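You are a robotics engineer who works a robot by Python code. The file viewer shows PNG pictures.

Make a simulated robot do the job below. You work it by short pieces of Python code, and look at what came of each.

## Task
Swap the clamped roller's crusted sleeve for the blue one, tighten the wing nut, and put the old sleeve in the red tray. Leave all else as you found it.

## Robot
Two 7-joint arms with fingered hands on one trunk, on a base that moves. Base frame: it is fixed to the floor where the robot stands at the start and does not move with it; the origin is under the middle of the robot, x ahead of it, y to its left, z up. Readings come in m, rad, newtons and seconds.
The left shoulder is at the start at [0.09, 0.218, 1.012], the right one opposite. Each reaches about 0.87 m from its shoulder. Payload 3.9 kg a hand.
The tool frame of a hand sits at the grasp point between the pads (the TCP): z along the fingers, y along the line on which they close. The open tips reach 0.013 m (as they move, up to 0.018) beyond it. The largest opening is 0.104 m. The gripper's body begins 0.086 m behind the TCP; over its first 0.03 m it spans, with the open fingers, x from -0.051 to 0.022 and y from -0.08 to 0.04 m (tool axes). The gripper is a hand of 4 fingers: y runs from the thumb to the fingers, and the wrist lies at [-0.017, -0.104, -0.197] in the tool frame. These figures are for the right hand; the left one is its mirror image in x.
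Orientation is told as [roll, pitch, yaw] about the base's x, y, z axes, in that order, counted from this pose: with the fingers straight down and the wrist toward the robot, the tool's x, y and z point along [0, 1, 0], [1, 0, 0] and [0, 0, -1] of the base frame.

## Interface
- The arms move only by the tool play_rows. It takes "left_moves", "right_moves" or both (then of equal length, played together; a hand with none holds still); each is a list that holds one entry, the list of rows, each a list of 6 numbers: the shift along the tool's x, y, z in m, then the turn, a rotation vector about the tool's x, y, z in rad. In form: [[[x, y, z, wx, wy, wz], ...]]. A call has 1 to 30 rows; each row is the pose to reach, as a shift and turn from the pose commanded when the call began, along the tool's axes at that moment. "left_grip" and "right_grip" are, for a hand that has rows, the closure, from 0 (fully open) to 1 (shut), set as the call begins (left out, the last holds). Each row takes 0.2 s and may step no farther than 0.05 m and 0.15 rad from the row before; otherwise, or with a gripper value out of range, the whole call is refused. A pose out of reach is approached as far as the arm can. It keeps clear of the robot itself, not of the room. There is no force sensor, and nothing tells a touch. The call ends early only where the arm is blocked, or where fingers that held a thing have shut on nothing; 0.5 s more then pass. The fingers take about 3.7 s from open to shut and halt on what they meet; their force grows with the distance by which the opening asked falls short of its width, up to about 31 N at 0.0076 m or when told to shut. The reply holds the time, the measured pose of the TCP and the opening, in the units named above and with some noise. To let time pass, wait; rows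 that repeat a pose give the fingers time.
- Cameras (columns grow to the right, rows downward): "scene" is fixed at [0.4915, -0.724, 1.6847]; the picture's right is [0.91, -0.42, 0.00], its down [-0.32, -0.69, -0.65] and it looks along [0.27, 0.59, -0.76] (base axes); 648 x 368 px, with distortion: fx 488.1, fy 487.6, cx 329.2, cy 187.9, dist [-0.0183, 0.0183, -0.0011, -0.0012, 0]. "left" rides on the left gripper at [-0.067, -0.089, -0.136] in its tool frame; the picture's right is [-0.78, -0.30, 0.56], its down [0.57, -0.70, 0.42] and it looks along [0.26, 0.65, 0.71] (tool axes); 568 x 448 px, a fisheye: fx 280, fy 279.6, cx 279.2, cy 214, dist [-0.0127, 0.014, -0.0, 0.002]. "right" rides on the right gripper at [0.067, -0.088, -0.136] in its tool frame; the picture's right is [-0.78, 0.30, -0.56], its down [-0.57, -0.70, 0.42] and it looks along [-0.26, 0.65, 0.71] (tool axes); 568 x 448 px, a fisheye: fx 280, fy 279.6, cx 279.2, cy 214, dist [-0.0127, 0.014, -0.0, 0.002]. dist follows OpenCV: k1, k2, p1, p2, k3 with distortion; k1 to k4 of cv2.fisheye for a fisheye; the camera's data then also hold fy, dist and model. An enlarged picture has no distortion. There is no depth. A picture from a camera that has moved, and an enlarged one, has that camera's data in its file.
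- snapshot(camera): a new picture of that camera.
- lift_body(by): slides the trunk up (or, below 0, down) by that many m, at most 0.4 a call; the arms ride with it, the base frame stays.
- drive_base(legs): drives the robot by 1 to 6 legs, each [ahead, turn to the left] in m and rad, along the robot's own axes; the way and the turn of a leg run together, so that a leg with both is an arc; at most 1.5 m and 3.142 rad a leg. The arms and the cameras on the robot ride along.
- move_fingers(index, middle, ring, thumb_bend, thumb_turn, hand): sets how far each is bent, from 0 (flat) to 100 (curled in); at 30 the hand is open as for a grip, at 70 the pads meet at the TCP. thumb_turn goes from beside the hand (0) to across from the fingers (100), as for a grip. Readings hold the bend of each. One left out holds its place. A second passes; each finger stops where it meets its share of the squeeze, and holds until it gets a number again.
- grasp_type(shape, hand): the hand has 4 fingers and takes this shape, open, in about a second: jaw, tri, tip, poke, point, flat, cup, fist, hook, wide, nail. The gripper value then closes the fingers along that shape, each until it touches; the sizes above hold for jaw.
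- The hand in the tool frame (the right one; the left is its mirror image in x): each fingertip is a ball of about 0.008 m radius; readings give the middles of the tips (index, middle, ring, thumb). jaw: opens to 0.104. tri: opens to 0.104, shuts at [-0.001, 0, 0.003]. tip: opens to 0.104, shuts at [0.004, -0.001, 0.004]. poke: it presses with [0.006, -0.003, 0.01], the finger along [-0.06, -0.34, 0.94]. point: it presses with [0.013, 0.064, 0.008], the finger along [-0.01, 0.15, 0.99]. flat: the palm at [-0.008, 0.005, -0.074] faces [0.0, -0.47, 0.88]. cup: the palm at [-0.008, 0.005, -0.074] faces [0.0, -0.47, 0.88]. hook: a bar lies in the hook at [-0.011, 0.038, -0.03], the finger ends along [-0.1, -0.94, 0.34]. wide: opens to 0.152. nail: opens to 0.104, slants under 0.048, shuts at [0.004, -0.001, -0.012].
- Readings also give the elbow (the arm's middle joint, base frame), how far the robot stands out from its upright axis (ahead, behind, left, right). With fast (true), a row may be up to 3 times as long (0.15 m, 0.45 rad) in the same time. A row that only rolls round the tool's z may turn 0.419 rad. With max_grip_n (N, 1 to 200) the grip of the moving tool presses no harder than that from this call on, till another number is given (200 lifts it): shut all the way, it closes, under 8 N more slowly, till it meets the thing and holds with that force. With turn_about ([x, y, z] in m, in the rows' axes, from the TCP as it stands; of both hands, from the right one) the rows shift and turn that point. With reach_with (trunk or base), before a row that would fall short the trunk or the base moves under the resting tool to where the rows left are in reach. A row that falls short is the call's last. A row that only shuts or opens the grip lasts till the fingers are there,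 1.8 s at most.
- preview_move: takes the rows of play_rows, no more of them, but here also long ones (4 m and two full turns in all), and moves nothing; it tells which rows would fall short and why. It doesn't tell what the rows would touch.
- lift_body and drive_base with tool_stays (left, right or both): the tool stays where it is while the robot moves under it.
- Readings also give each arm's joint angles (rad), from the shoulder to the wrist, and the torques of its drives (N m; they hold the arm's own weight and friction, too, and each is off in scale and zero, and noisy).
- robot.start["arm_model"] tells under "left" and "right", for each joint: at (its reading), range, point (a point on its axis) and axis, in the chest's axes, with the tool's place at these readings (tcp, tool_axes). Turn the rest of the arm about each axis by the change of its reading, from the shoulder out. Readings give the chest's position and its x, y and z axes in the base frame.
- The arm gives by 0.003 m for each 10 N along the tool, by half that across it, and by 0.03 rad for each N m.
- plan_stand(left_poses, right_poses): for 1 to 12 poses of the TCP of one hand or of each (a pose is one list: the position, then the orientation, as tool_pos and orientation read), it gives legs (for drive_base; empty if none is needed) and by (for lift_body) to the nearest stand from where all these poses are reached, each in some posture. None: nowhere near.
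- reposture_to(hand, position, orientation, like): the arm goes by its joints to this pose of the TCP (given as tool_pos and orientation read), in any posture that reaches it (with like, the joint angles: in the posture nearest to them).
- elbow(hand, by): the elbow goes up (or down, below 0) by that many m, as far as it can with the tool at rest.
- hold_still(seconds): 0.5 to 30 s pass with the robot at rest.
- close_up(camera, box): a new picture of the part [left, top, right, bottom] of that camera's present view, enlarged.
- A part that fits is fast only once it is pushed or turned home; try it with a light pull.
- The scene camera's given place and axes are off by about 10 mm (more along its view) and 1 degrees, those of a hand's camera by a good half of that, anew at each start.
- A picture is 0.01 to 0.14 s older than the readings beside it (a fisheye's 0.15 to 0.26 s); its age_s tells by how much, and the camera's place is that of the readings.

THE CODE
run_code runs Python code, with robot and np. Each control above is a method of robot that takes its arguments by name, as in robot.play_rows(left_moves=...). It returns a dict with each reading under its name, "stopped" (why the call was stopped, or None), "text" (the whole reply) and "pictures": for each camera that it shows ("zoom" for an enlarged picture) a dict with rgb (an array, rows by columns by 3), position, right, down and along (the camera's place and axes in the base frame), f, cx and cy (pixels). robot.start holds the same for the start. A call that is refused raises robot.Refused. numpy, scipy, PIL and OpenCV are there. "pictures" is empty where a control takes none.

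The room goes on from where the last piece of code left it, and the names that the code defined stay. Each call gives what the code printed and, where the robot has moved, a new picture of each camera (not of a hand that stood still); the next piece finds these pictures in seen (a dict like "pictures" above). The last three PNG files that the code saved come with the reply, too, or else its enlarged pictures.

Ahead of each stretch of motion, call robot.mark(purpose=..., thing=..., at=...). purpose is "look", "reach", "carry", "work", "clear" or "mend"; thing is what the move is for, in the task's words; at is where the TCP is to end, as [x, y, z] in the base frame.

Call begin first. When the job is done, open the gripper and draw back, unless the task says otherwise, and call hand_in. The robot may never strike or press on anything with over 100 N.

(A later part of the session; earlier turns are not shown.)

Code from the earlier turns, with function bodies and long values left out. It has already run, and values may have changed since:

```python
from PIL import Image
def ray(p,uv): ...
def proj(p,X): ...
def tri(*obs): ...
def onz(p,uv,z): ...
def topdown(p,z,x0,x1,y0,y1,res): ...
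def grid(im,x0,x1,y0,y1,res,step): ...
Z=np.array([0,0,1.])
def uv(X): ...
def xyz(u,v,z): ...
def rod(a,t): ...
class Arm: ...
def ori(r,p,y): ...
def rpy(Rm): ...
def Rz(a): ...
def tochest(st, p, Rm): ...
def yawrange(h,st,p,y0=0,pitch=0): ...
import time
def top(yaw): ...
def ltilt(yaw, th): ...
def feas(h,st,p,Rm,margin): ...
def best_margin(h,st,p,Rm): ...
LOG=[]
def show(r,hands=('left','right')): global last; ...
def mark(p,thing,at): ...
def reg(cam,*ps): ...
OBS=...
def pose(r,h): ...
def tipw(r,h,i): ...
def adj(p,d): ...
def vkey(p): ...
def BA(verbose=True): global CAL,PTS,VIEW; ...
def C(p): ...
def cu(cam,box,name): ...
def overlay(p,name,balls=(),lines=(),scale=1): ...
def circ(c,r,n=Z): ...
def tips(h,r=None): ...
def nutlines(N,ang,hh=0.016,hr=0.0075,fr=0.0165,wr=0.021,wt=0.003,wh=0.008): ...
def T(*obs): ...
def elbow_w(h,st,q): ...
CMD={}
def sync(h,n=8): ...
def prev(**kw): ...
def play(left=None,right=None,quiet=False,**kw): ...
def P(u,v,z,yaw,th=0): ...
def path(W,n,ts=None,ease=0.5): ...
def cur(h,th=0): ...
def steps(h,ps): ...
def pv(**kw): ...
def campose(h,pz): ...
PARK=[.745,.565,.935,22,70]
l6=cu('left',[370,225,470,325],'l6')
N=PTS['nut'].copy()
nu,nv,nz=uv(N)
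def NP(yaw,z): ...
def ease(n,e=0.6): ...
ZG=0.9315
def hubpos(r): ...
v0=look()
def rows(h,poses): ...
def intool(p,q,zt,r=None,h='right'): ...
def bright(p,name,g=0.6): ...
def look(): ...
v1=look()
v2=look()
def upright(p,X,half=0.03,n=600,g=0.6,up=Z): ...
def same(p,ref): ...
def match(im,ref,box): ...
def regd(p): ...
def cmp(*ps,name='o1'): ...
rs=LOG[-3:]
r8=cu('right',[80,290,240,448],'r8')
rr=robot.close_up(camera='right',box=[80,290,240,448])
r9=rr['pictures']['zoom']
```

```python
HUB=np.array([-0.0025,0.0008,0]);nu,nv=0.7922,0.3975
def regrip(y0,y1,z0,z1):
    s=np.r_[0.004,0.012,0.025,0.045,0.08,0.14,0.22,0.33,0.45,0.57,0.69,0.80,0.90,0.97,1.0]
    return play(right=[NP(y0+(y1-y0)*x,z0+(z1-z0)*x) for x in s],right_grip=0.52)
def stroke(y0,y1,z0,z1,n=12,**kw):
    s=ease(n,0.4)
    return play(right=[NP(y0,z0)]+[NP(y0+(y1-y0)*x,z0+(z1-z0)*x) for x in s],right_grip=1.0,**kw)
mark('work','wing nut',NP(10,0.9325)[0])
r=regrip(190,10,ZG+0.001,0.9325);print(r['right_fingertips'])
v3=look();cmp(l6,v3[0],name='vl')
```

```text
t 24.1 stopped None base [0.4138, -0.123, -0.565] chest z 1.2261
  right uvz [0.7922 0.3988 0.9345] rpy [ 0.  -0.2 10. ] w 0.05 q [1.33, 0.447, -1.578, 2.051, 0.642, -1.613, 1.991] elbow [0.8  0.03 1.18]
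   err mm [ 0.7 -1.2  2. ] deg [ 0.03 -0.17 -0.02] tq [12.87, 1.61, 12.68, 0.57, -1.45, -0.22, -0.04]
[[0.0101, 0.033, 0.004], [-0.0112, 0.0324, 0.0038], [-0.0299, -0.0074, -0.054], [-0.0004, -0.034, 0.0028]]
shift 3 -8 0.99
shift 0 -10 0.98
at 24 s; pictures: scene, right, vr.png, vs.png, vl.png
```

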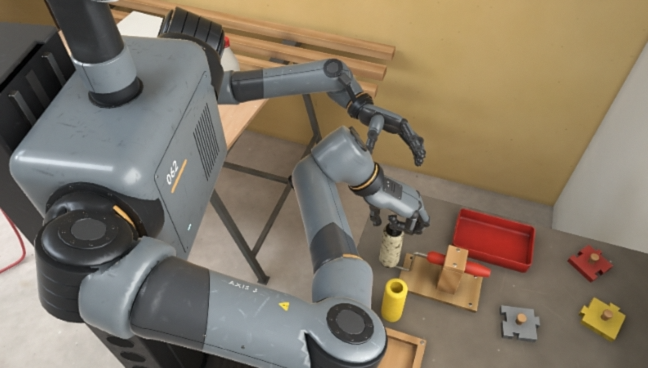

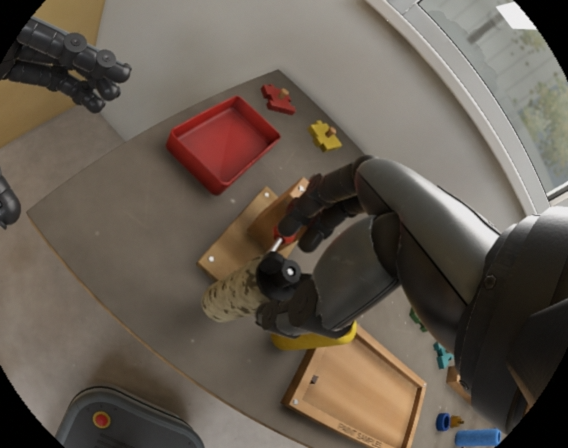

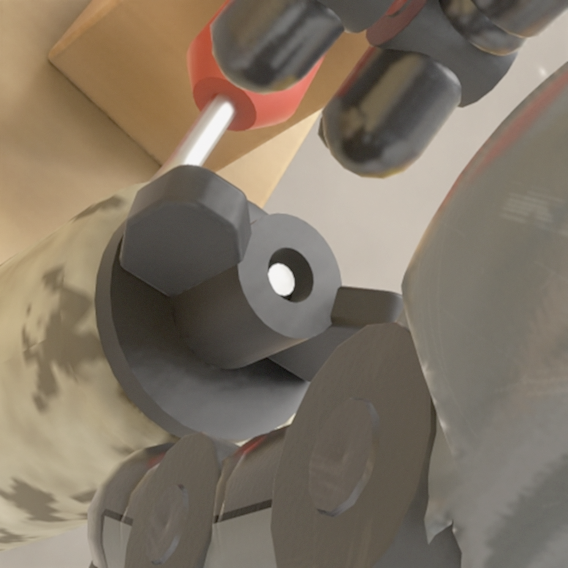

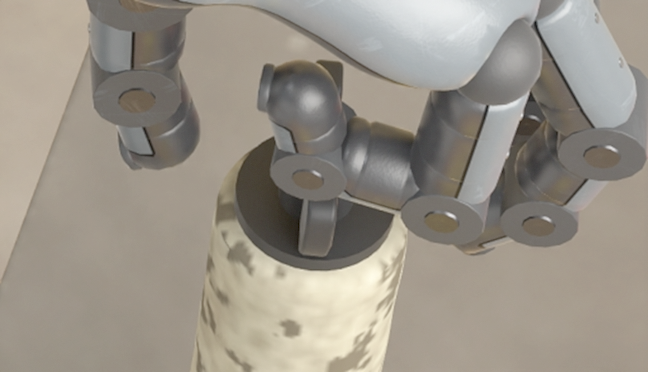

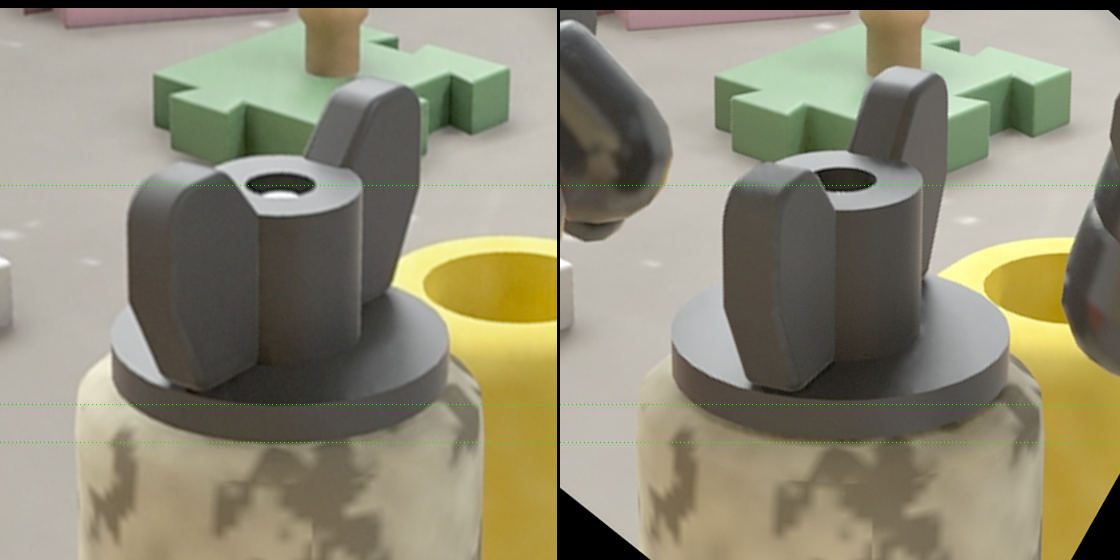

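```python
mark('work','wing nut',NP(190,0.934)[0])
r=stroke(10,190,0.9325,0.9345);print(r['right_fingertips'])
v4=look();cmp(l6,v4[0],name='vl')
```

```text
t 29.6 stopped None base [0.4138, -0.123, -0.565] chest z 1.2256
  right uvz [0.7943 0.3944 0.9335] rpy [  0.1  -0.2 190.1] w 0.0071 q [1.466, 0.244, -1.354, 1.248, 2.11, -1.639, -1.848] elbow [0.79 0.1  1.21]
   err mm [ 0.4 -1.  -1. ] deg [-0.09  0.16  0.12] tq [17.86, 3.52, 15.43, -0.51, -0.15, 0.72, -0.11]
[[0.0078, 0.0093, 0.0027], [-0.0108, 0.0122, 0.0032], [-0.0296, -0.0038, -0.0643], [-0.0002, -0.0114, 0.0022]]
shift 3 -8 0.99
shift -4 -5 0.98
at 30 s; pictures: scene, right, vr.png, vs.png, vl.png
```

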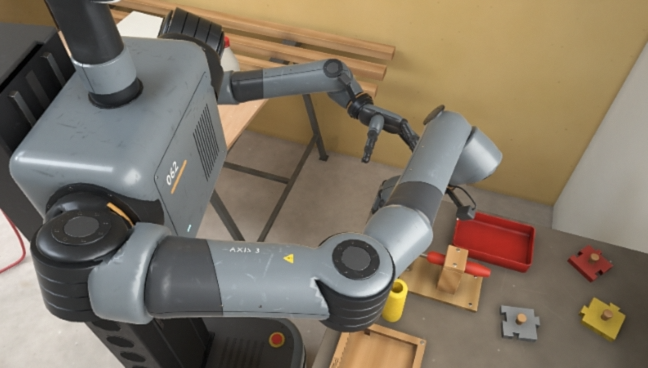

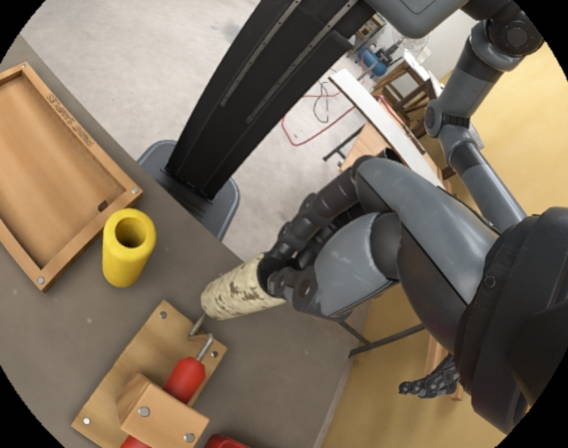

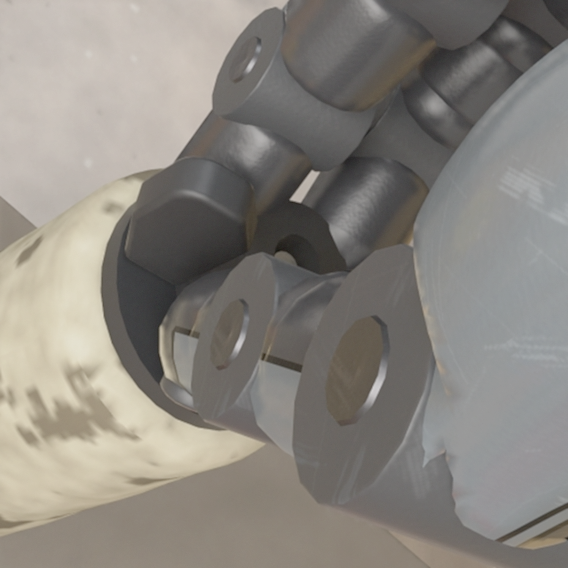

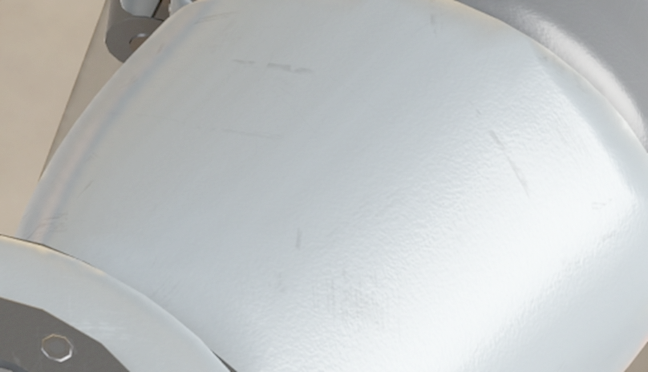

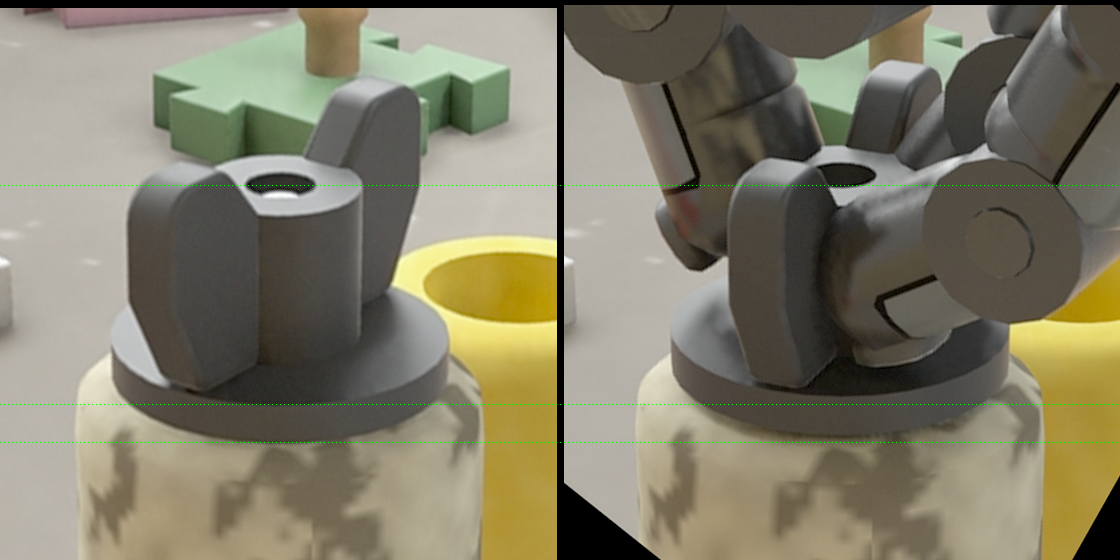

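```python
def look():
    a=cu('left',[375,262,435,322],'vl');b=cu('right',[240,220,340,320],'vr');bright(b,'vr');cmp(l6,a,name='vl');return a,b
r=regrip(190,10,0.9335,0.932)
r=stroke(10,190,0.9325,0.936);print(r['right_fingertips'])
v5=look()
```

```text
t 33.1 stopped None base [0.4138, -0.123, -0.565] chest z 1.2245
  right uvz [0.7915 0.3999 0.9329] rpy [ 0.5 -0.1 10.1] w 0.049 q [1.258, 0.438, -1.534, 2.044, 0.588, -1.644, 1.939] elbow [0.79 0.03 1.16]
   err mm [ 0.1 -0.1  0.9] deg [ 0.53 -0.02  0.09] tq [12.67, 1.87, 13.24, 1.16, -1.48, -0.24, 0.03]
t 38.1 stopped None base [0.4138, -0.123, -0.565] chest z 1.2236
  right uvz [0.7933 0.3938 0.934 ] rpy [  0.2  -0.5 189.9] w 0.0021 q [1.445, 0.241, -1.325, 1.251, 2.086, -1.66, -1.831] elbow [0.78 0.1  1.2 ]
   err mm [-0.6 -1.6 -2. ] deg [-0.26  0.48 -0.05] tq [18.78, 3.74, 17.02, -0.19, -0.16, 0.92, -0.17]
[[0.0071, 0.007, 0.0057], [-0.0109, 0.0108, 0.0037], [-0.0298, -0.0053, -0.0642], [-0.0005, -0.0121, 0.0018]]
shift 3 -8 0.99
shift -3 -5 0.98
at 38 s; pictures: scene, right, vr.png, vl.png
```

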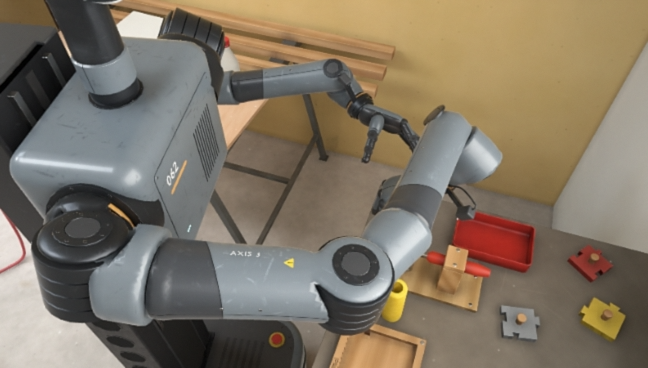

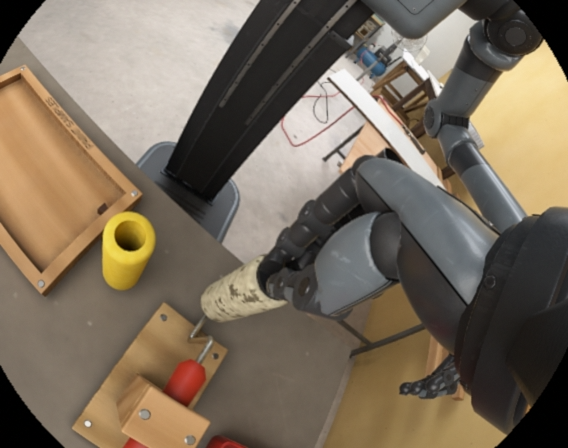

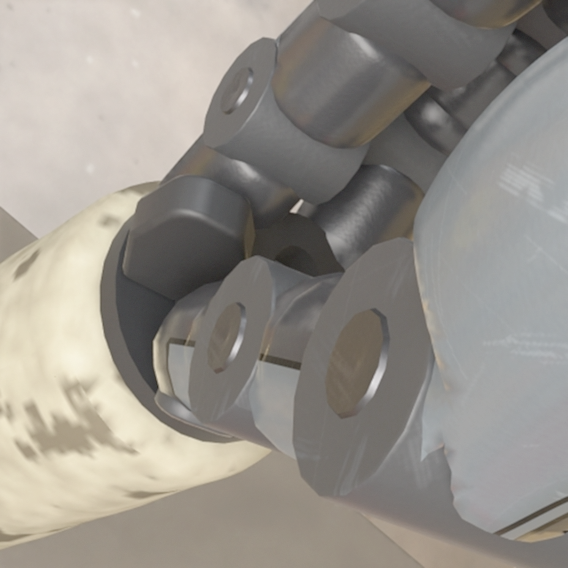

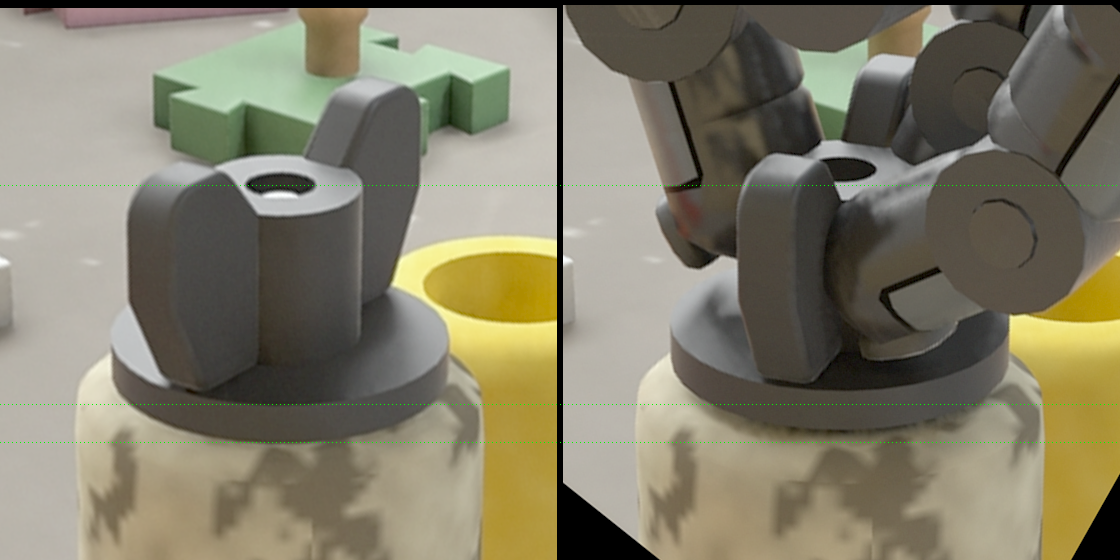

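```python
r=regrip(190,15,0.934,0.9325)
r=stroke(15,190,0.933,0.9365);print(r['right_fingertips'])
v6=look()
```

```text
t 41.8 stopped None base [0.4138, -0.123, -0.565] chest z 1.2241
  right uvz [0.7911 0.3998 0.9335] rpy [ 0.2  0.  14.7] w 0.0497 q [1.206, 0.454, -1.501, 2.056, 0.541, -1.616, 1.829] elbow [0.79 0.02 1.15]
   err mm [-0.2 -0.1  1. ] deg [ 0.17  0.04 -0.32] tq [12.85, 2.03, 13.03, 1.47, -1.49, -0.21, -0.05]
t 46.6 stopped None base [0.4138, -0.123, -0.565] chest z 1.226
  right uvz [0.7941 0.3928 0.9341] rpy [ -0.2  -0.4 189.7] w 0.0027 q [1.45, 0.246, -1.339, 1.255, 2.096, -1.644, -1.838] elbow [0.79 0.1  1.2 ]
   err mm [ 0.2 -2.6 -2.4] deg [ 0.16  0.43 -0.28] tq [18.89, 5.13, 17.23, -1.33, -0.9, 0.44, -0.14]
[[0.0074, 0.0064, 0.0044], [-0.0107, 0.0108, 0.0035], [-0.0298, -0.0049, -0.0637], [0.0, -0.0117, 0.002]]
shift 3 -8 0.99
shift -3 -6 0.98
at 47 s; pictures: scene, vr.png, vl.png
```

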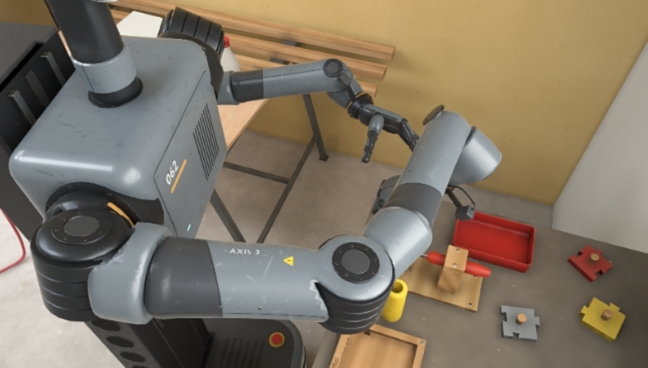

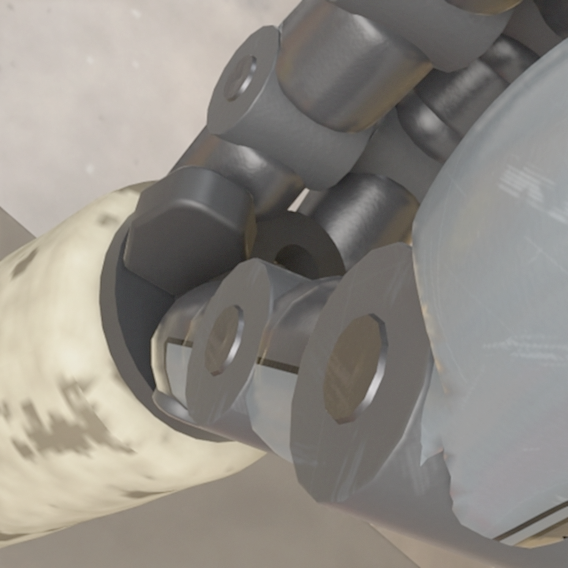

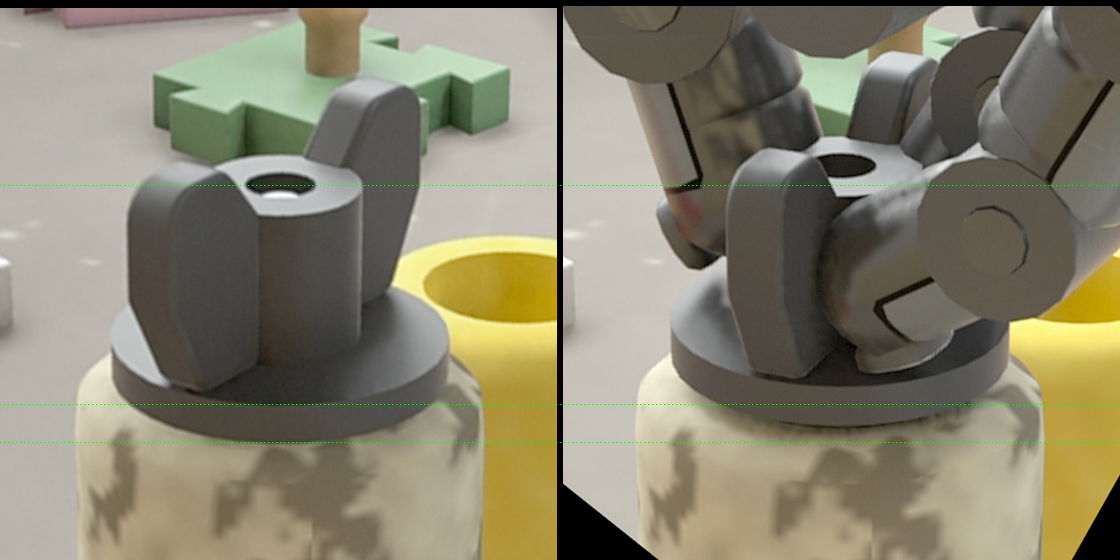

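```python
HUB=np.array([-0.003,0.0008,0]);nu,nv=0.7922,0.3968
r=regrip(190,12,0.9345,0.933)
r=stroke(12,190,0.9335,0.9375);print(r['right_fingertips'])
v7=look()
```

```text
t 50.3 stopped None base [0.4138, -0.123, -0.565] chest z 1.2259
  right uvz [0.7915 0.4006 0.9348] rpy [ 0.3 -0.1 12. ] w 0.0488 q [1.243, 0.445, -1.522, 2.047, 0.574, -1.632, 1.895] elbow [0.79 0.02 1.16]
   err mm [0.2 0.8 1.8] deg [ 0.29  0.   -0.01] tq [12.89, 1.21, 13.1, 1.17, -1.45, -0.32, -0.06]
t 55.4 stopped None base [0.4138, -0.123, -0.565] chest z 1.2237
  right uvz [0.7948 0.3932 0.9346] rpy [ -0.2  -0.3 189.7] w 0.0037 q [1.456, 0.251, -1.337, 1.26, 2.1, -1.644, -1.836] elbow [0.79 0.1  1.21]
   err mm [ 0.8 -1.  -2.9] deg [ 0.11  0.37 -0.28] tq [19.31, 4.21, 17.04, -0.94, -0.16, 0.14, -0.03]
[[0.0069, 0.008, 0.0047], [-0.0117, 0.0113, 0.0043], [-0.0301, -0.005, -0.0637], [0.001, -0.0114, 0.0019]]
shift 3 -8 0.99
shift 5 -8 0.98
at 55 s; pictures: scene, vr.png, vl.png
```

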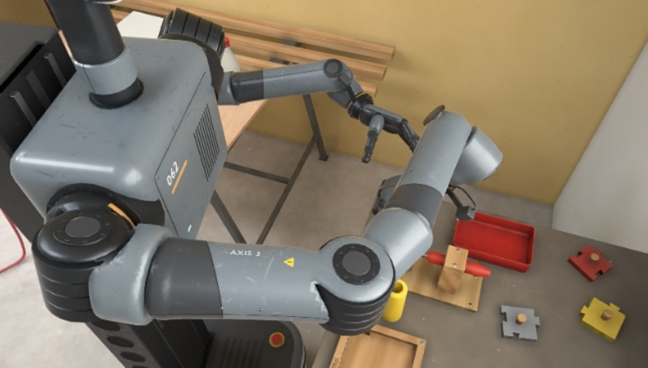

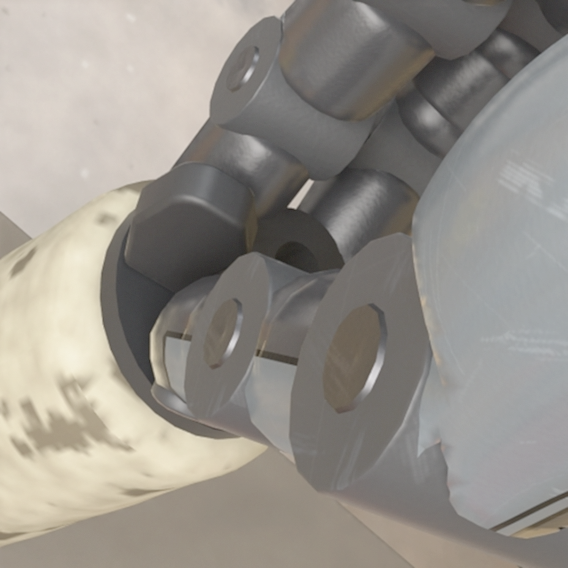

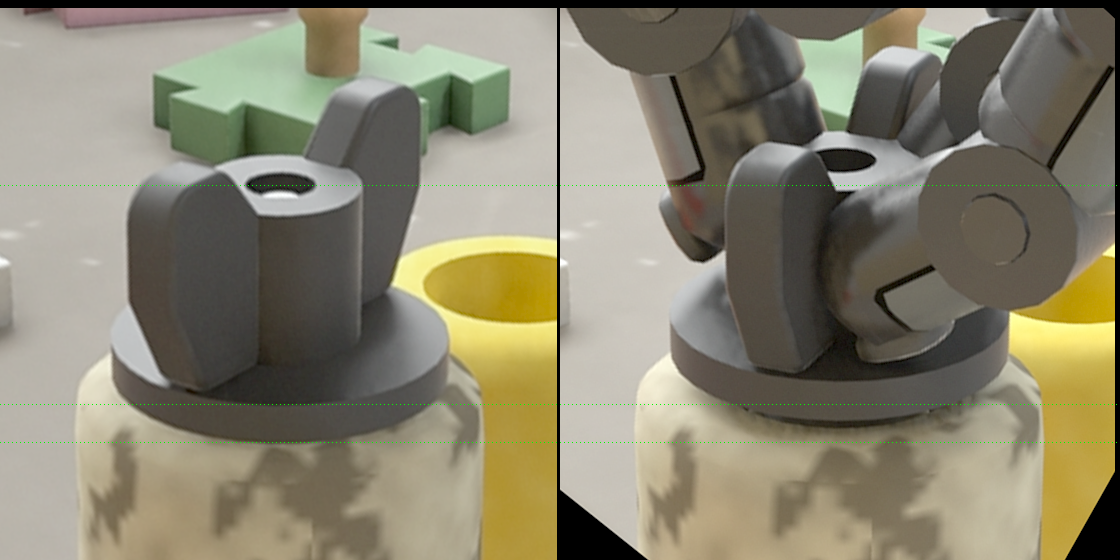

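```python
g=cu('left',[382,282,414,314],'o1')
Image.fromarray(upright(g,N-0.018*Z,0.022,900,0.5)).save('o2.png')
```

```text
at 55 s; pictures: o1.png, o2.png
```

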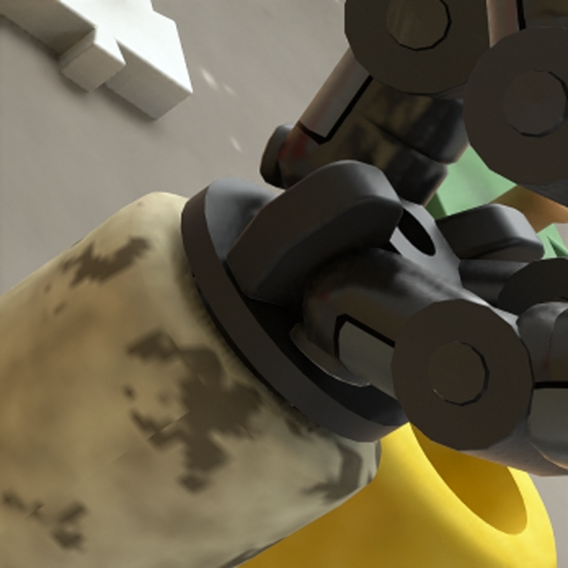

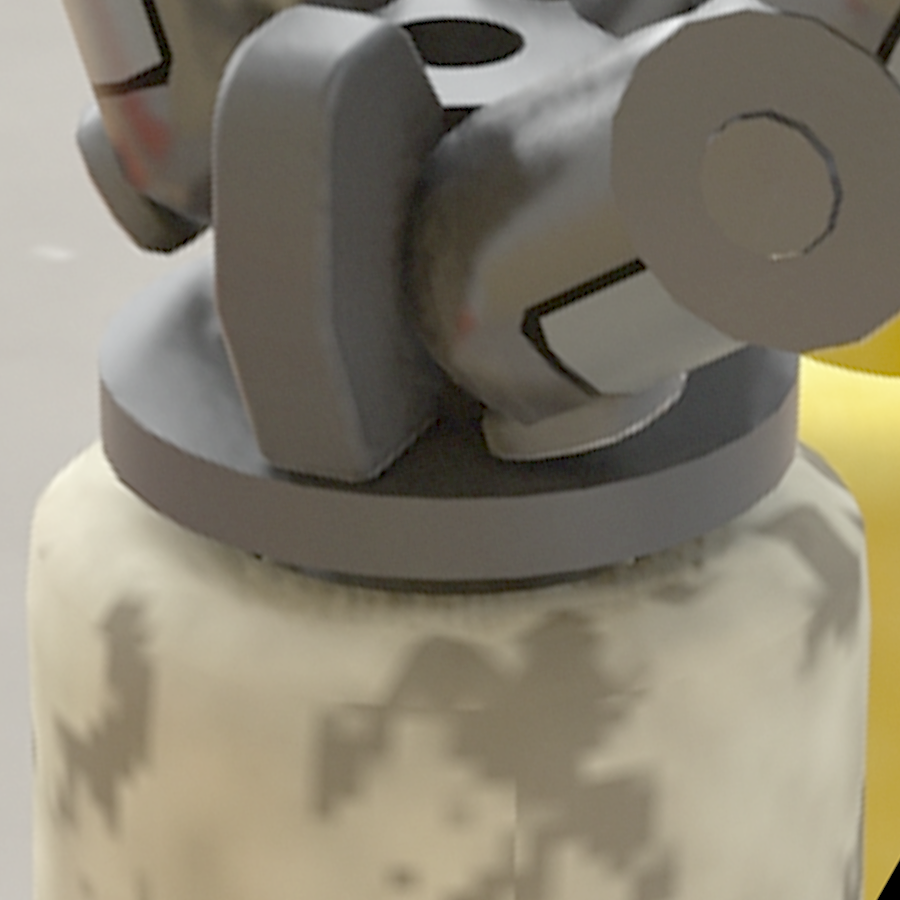

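```python
r=regrip(190,11,0.935,0.9335)
r=stroke(11,190,0.934,0.938);print(r['right_fingertips'])
v8=look()
```

```text
t 59.0 stopped None base [0.4138, -0.123, -0.565] chest z 1.2266
  right uvz [0.7911 0.4003 0.9347] rpy [ 0.4  0.2 11.1] w 0.0493 q [1.211, 0.435, -1.497, 2.044, 0.559, -1.658, 1.887] elbow [0.79 0.02 1.15]
   err mm [-0.2  0.6  1.2] deg [0.35 0.3  0.07] tq [12.32, 0.88, 13.18, 1.6, -1.57, -0.27, -0.01]
t 63.9 stopped None base [0.4138, -0.123, -0.565] chest z 1.2247
  right uvz [0.7927 0.3933 0.9352] rpy [ -0.5  -0.2 190.2] w 0.0038 q [1.435, 0.253, -1.314, 1.272, 2.073, -1.656, -1.829] elbow [0.79 0.1  1.2 ]
   err mm [-1.4 -0.9 -2.8] deg [0.41 0.31 0.17] tq [18.87, 4.88, 17.76, -1.2, -0.89, 0.21, -0.05]
[[0.0068, 0.0072, 0.0046], [-0.0116, 0.0095, 0.0047], [-0.0303, -0.0045, -0.0634], [0.0001, -0.0124, 0.0015]]
shift 3 -8 0.99
shift 3 -8 0.98
at 64 s; pictures: scene, vr.png, vl.png
```

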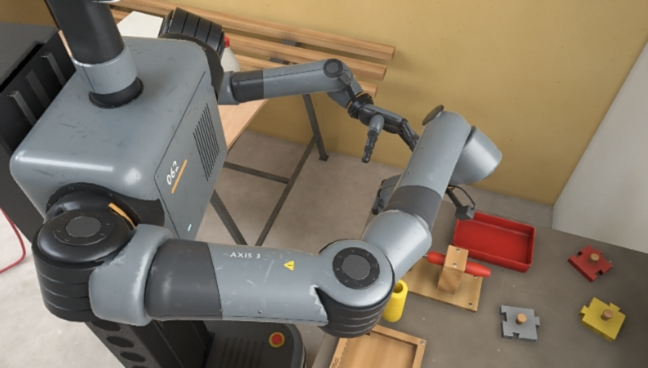

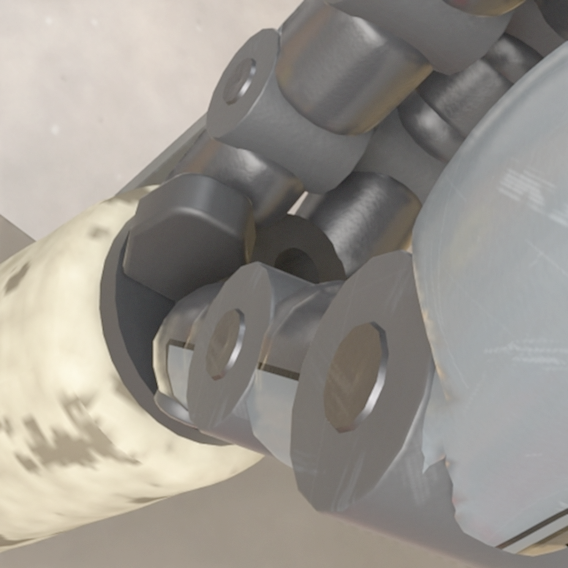

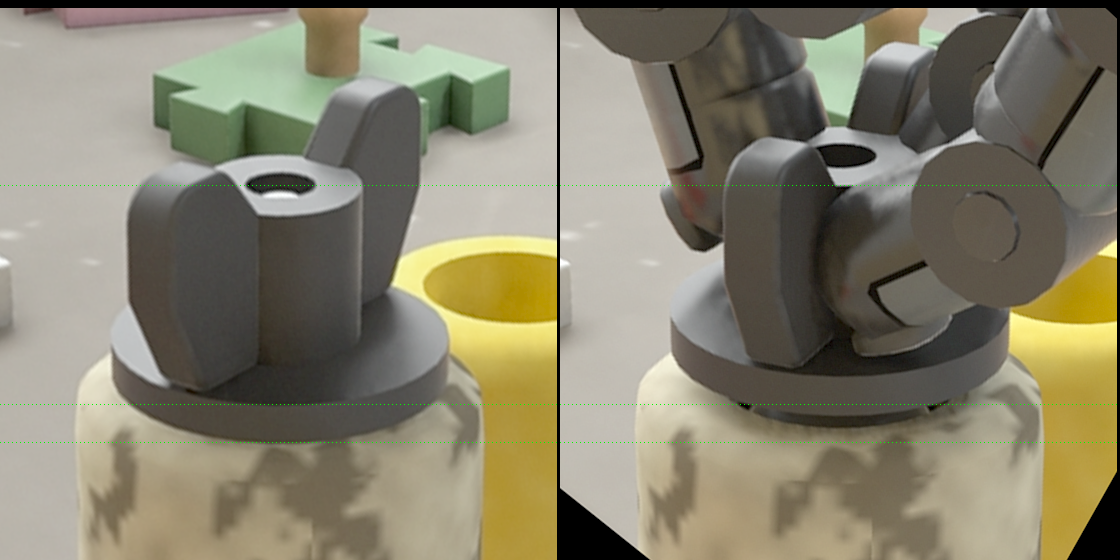

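```python
K=6
def unscrew():
    global K
    z=0.931+0.0005*K
    regrip(190,11,z+0.0015,z)
    r=stroke(11,190,z+0.0005,z+0.0045);K+=1
    e=r['right_tool_pos'][2]-(z+0.0045);print('half turns',K,'z err',e,r['right_fingertips'])
    return r['stopped'] or e>-0.0016
for i in range(2):
    if unscrew():break
v9=look()
```

```text
t 67.5 stopped None base [0.4138, -0.123, -0.565] chest z 1.225
  right uvz [0.792  0.3998 0.9351] rpy [ 0.2 -0.1 10.8] w 0.0497 q [1.171, 0.417, -1.47, 2.035, 0.527, -1.688, 1.854] elbow [0.78 0.03 1.13]
   err mm [0.7 0.  1.1] deg [ 0.19 -0.08 -0.16] tq [12.53, 0.86, 12.67, 1.41, -1.56, -0.14, -0.03]
t 72.7 stopped None base [0.4137, -0.123, -0.565] chest z 1.2246
  right uvz [0.7936 0.393  0.9368] rpy [ -0.3  -0.1 189.8] w 0.0039 q [1.449, 0.253, -1.326, 1.267, 2.087, -1.649, -1.827] elbow [0.79 0.1  1.2 ]
   err mm [-0.4 -1.2 -1.7] deg [ 0.26  0.16 -0.17] tq [19.24, 4.89, 17.03, -1.54, -0.91, 0.77, -0.22]
half turns 7 z err -0.0017000000000000348 [[0.0075, 0.0079, 0.0038], [-0.0111, 0.0114, 0.0044], [-0.0299, -0.0044, -0.0639], [-0.0007, -0.012, 0.0021]]
t 76.2 stopped None base [0.4138, -0.123, -0.565] chest z 1.2228
  right uvz [0.7908 0.4001 0.9363] rpy [ 0.3 -0.2 10.8] w 0.0499 q [1.248, 0.442, -1.518, 2.049, 0.583, -1.649, 1.916] elbow [0.79 0.03 1.15]
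   err mm [-0.5  0.3  1.8] deg [ 0.31 -0.11 -0.16] tq [13.0, 1.18, 13.23, 0.88, -1.47, -0.31, 0.01]
t 81.7 stopped None base [0.4138, -0.123, -0.565] chest z 1.226
  right uvz [0.7939 0.3938 0.9415] rpy [ -0.2   0.1 190. ] w 0.005 q [1.447, 0.251, -1.316, 1.267, 2.082, -1.656, -1.826] elbow [0.79 0.1  1.21]
   err mm [-0.1 -0.4  2.5] deg [ 0.24 -0.02  0.  ] tq [15.69, 4.27, 13.0, -0.4, -0.28, -0.02, 0.03]
half turns 8 z err 0.0025000000000000577 [[0.0069, 0.008, 0.0038], [-0.0104, 0.0122, 0.0037], [-0.0296, -0.0054, -0.0643], [-0.0002, -0.0107, 0.0024]]
shift 3 -8 0.99
shift -2 -10 0.97
at 82 s; pictures: scene, right, vr.png, vl.png
```

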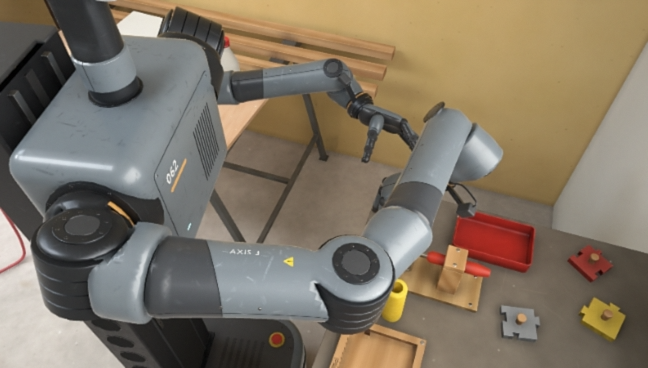

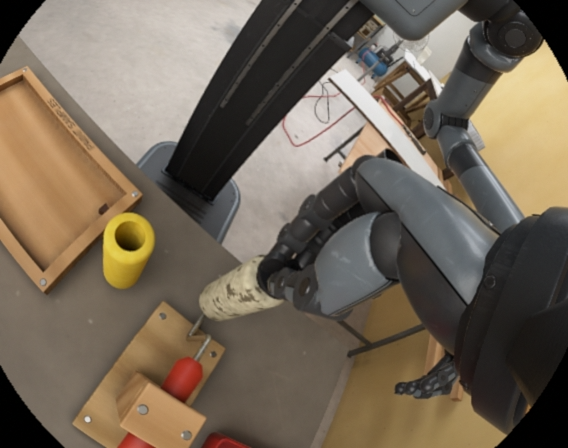

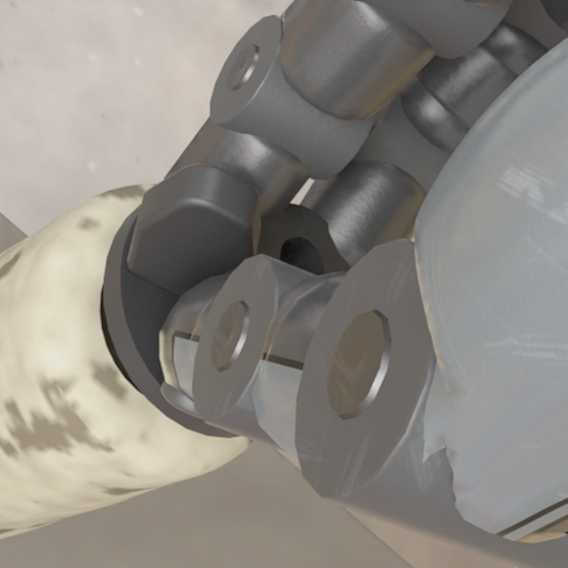

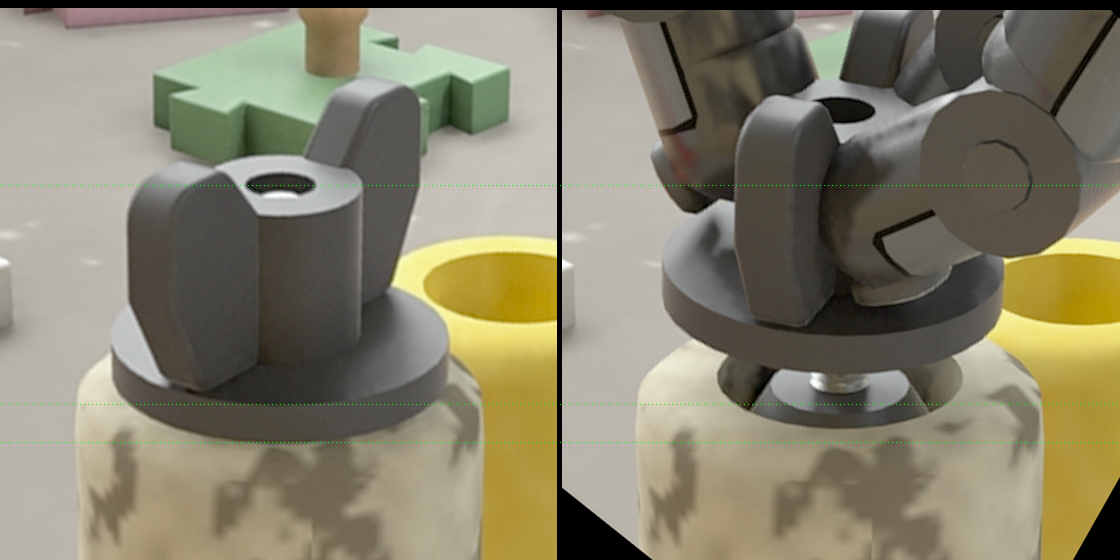

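```python
nut_free=dict(LOG[-1]);v_free=v9
mark('carry','wing nut',xyz(.80,-.02,1.07))
up=[NP(190,z) for z in(0.944,0.952,0.963,0.978)]
a=list(uv(up[-1][0]))
Rp=up+path([a+[190,0],[.795,.36,1.02,183,0],[.80,.2,1.06,152,0],[.80,-.02,1.07,110,0]],15,ease=0.3)
print(steps('right',Rp),pv(right=Rp))
AX=np.array([0.7922,0.3972])
GL=[AX[0]+0.0005,AX[1]-0.0009,0.888,30,70]
Lp=path([PARK,[AX[0]-0.028,AX[1]+0.052,0.902,29,70],GL],12,ts=[0,0.55,1],ease=0.6)
Lp=[CMD['left']]*(len(Rp)-len(Lp))+Lp
res=pv(left=Lp,right=Rp);print(steps('left',Lp),res)
if isinstance(res,str):
    r=play(left=Lp,right=Rp,left_grip=0.38);print(r['left_fingertips'],r['right_fingertips'])
    a=cu('right',[240,220,340,320],'vr');bright(a,'vr');v_park=a
    b=cu('left',[190,170,370,350],'vl');c=cu('scene',[360,200,440,280],'vs');overlay(c,'vs',tips('left'),scale=2)
```

```text
(np.float64(0.03915503146148832), 0.12972176941270247) every row is in reach
right fingertips at the last pose, as now bent (base frame
(np.float64(0.025689027388176147), 0.025862641960560304) every row is in reach
left fingertips at the last pose, as now bent (base frame)
t 86.1 stopped None base [0.4138, -0.123, -0.565] chest z 1.2259
  left uvz [0.7912 0.3972 0.8899] rpy [-69.9   0.1  29.9] w 0.0638 q [-0.55, 0.237, -0.25, 2.272, 0.871, -0.552, 0.567] elbow [0.26 0.46 0.97]
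  right uvz [ 0.8007 -0.0211  1.0703] rpy [ -0.1   0.2 110.1] w 0.0051 q [1.159, 2.073, -1.122, 2.251, 2.567, -1.25, -1.401] elbow [ 0.55 -0.26  1.35]
   err mm [-1.5  0.9  1.9] deg [ 0.03  0.15 -0.08] tq [0.78, 0.2, 0.51, 9.43, -0.21, 0.81, -0.08]
   err mm [ 0.7 -1.1  0.3] deg [-0.14 -0.11  0.08] tq [6.94, 5.43, 11.75, -3.54, -0.09, -0.07, 0.04]
[[-0.0099, 0.039, 0.0041], [0.011, 0.0396, 0.004], [0.0324, 0.04, -0.0008], [0.0004, -0.039, 0.0027]] [[0.0069, 0.008, 0.0038], [-0.0112, 0.0109, 0.0037], [-0.0308, -0.0043, -0.0652], [-0.0006, -0.0104, 0.0014]]
at 86 s; pictures: scene, right, left, vr.png, vl.png, vs.png
```

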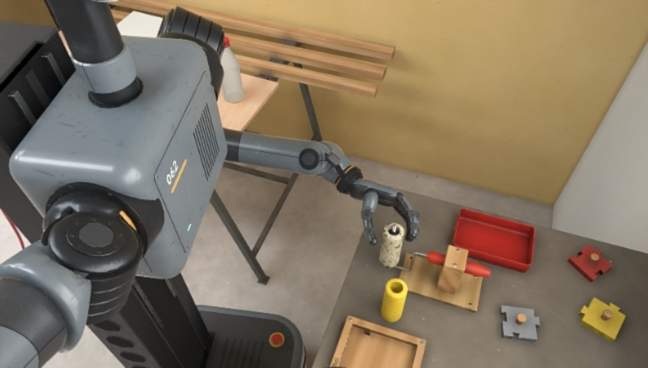

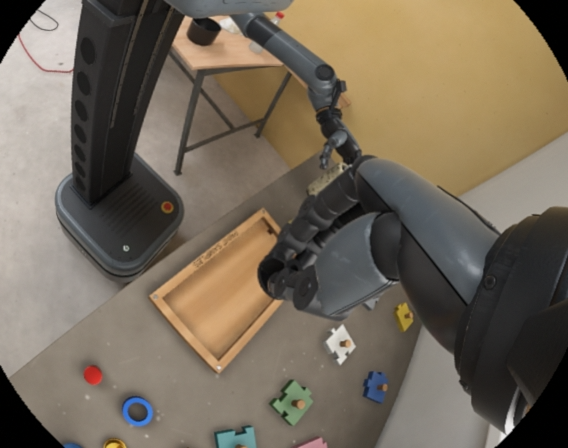

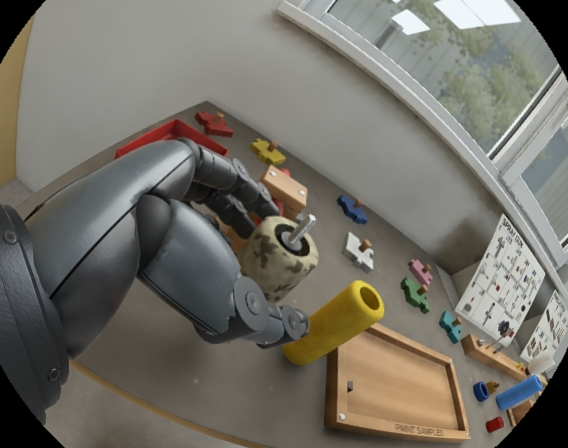

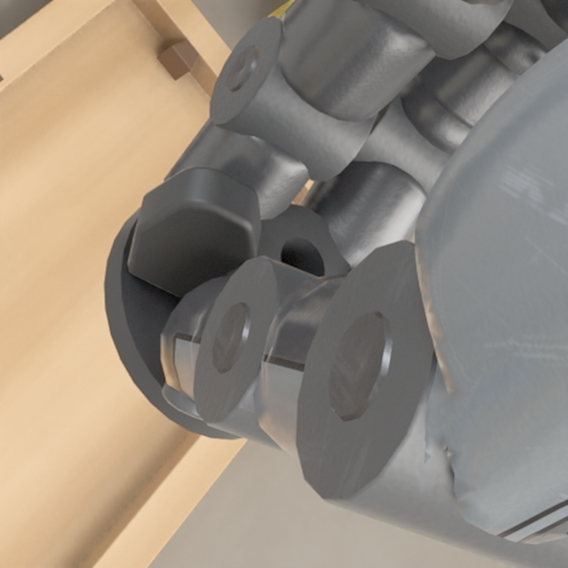

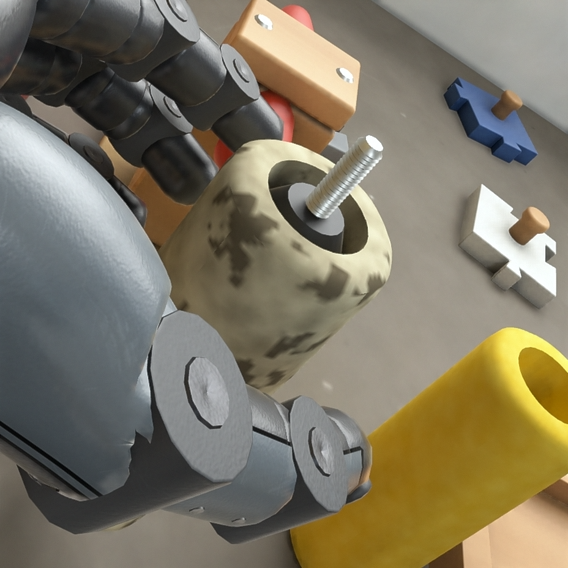

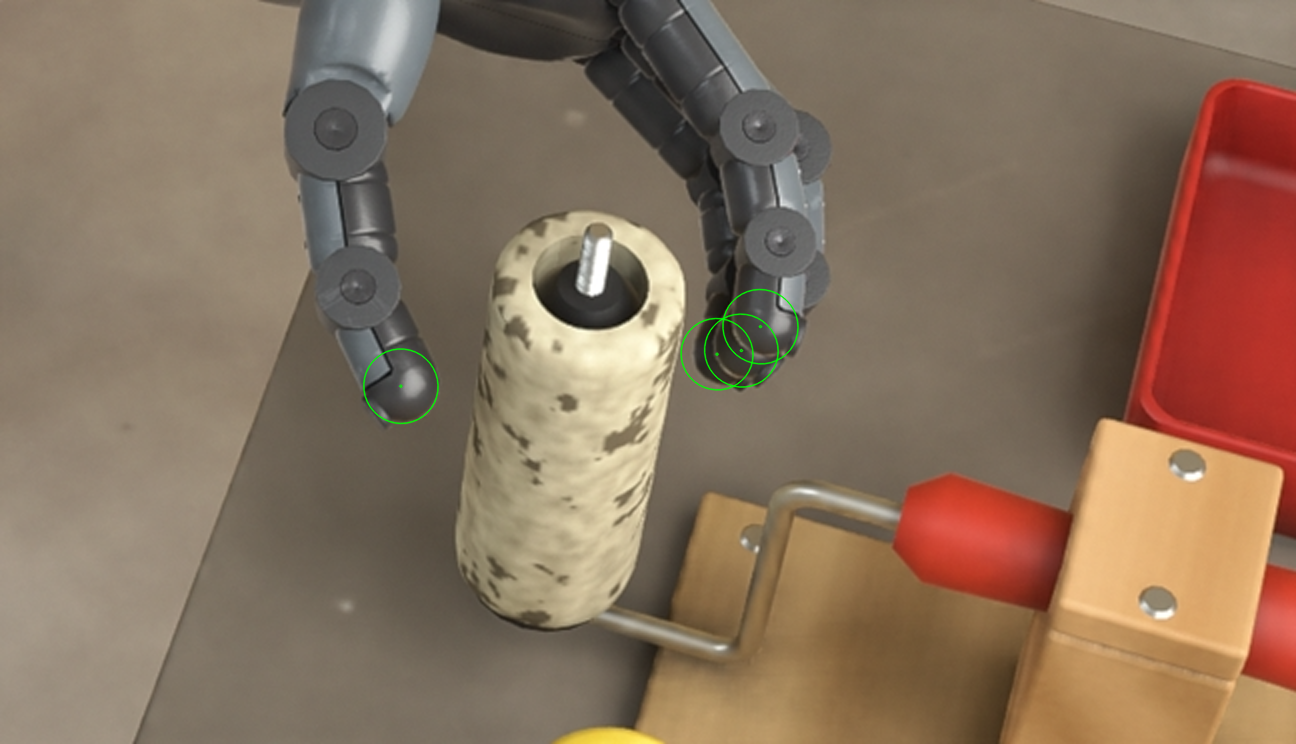

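```python
l8=b;s6=c;st3=last
def GLz(z): return P(GL[0],GL[1],z,30,70)
mark('work','crusted sleeve',GLz(1.04)[0])
r=play(left=[GLz(z) for z in(0.888,0.889,0.892,0.896,0.901,0.906)],left_grip=1.0);print(r['left_fingertips'])
b=cu('left',[190,170,370,350],'vl');c=cu('scene',[360,200,440,280],'vs')
```

```text
t 88.9 stopped None base [0.4137, -0.123, -0.565] chest z 1.2259
  left uvz [0.7921 0.3984 0.9059] rpy [-69.8   0.   29.9] w 0.0314 q [-0.552, 0.222, -0.244, 2.314, 0.824, -0.592, 0.609] elbow [0.26 0.45 0.97]
   err mm [-0.6  2.1 -0.1] deg [ 0.14  0.08 -0.08] tq [1.42, 0.25, -0.04, 9.71, 0.0, 0.91, 0.03]
[[-0.0088, 0.0231, 0.0047], [0.0103, 0.0251, 0.0038], [0.0313, 0.0224, 0.0008], [-0.0001, -0.0263, 0.0029]]
at 89 s; pictures: scene, left, vl.png, vs.png
```

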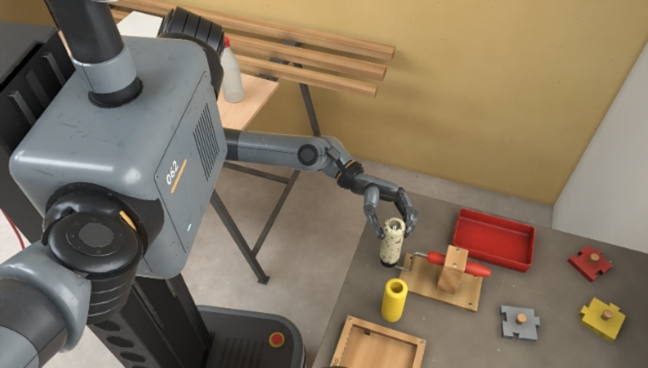

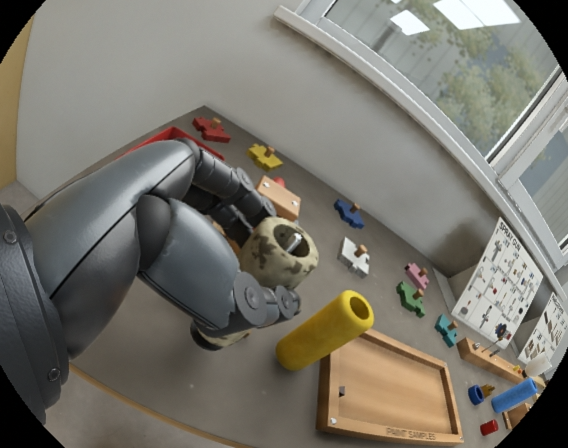

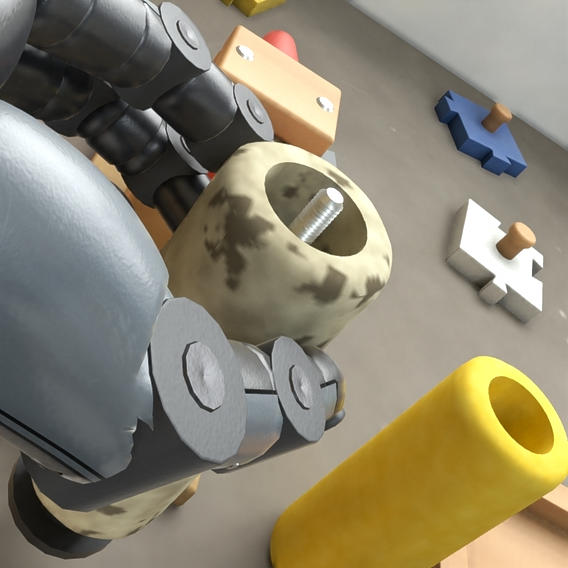

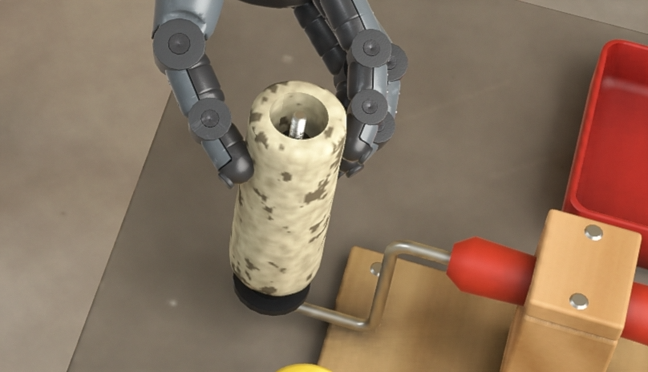

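```python
GL[0],GL[1]=0.7924,0.3975
up=[GLz(z) for z in(0.914,0.93,0.952,0.976,1.0,1.02,1.036)]
TR=[0.976,0.538,0.815,-90,-20]
Lp=up+path([[GL[0],GL[1],1.036,30,70],[.815,.44,1.048,16,62],[.90,.525,0.99,-35,22],[.968,.538,0.87,-84,-16],TR],23,ts=[0,0.14,0.5,0.85,1],ease=0.1)
res=pv(left=Lp);print(steps('left',Lp),res)
dn=np.array([np.sin(np.radians(70)),0,np.cos(np.radians(70))])
for p,Rm in Lp[5::2]:print(uv(p),uv(p+Rm@dn*0.086))
if isinstance(res,str) and steps('left',Lp)[1]<0.15:
    mark('carry','crusted sleeve',xyz(0.976,0.538,0.79))
    r=play(left=Lp);print(r['left_fingertips'])
    b=cu('left',[170,150,390,370],'vl');c=cu('scene',[440,185,545,285],'vs')
```

```text
(np.float64(0.02400000000000002), 0.17400509835473746) every row is in reach
left fingertips at the last pose, as now bent (base frame)
[0.7924 0.3975 1.02  ] [0.7924 0.3975 0.934 ]
[0.7981 0.41   1.0414] [0.7969 0.4125 0.9555]
[0.8111 0.4341 1.0477] [0.8081 0.4434 0.9622]
[0.8277 0.4576 1.0454] [0.8248 0.477  0.9617]
[0.8486 0.4833 1.0343] [0.8508 0.5163 0.9549]
[0.8719 0.507  1.0165] [0.8863 0.5527 0.9451]
[0.8948 0.523  0.9953] [0.9268 0.5751 0.9348]
[0.9161 0.5293 0.9712] [0.9678 0.5792 0.9239]
[0.9378 0.5339 0.9396] [1.0083 0.5721 0.9085]
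[0.9558 0.5368 0.9055] [1.0373 0.5589 0.8894]
[0.9672 0.538  0.8735] [1.0524 0.5479 0.8669]
[0.973  0.538  0.8442] [1.0589 0.5414 0.8421]
[0.976 0.538 0.815] [1.062 0.538 0.815]
at 89 s; pictures: scene
```

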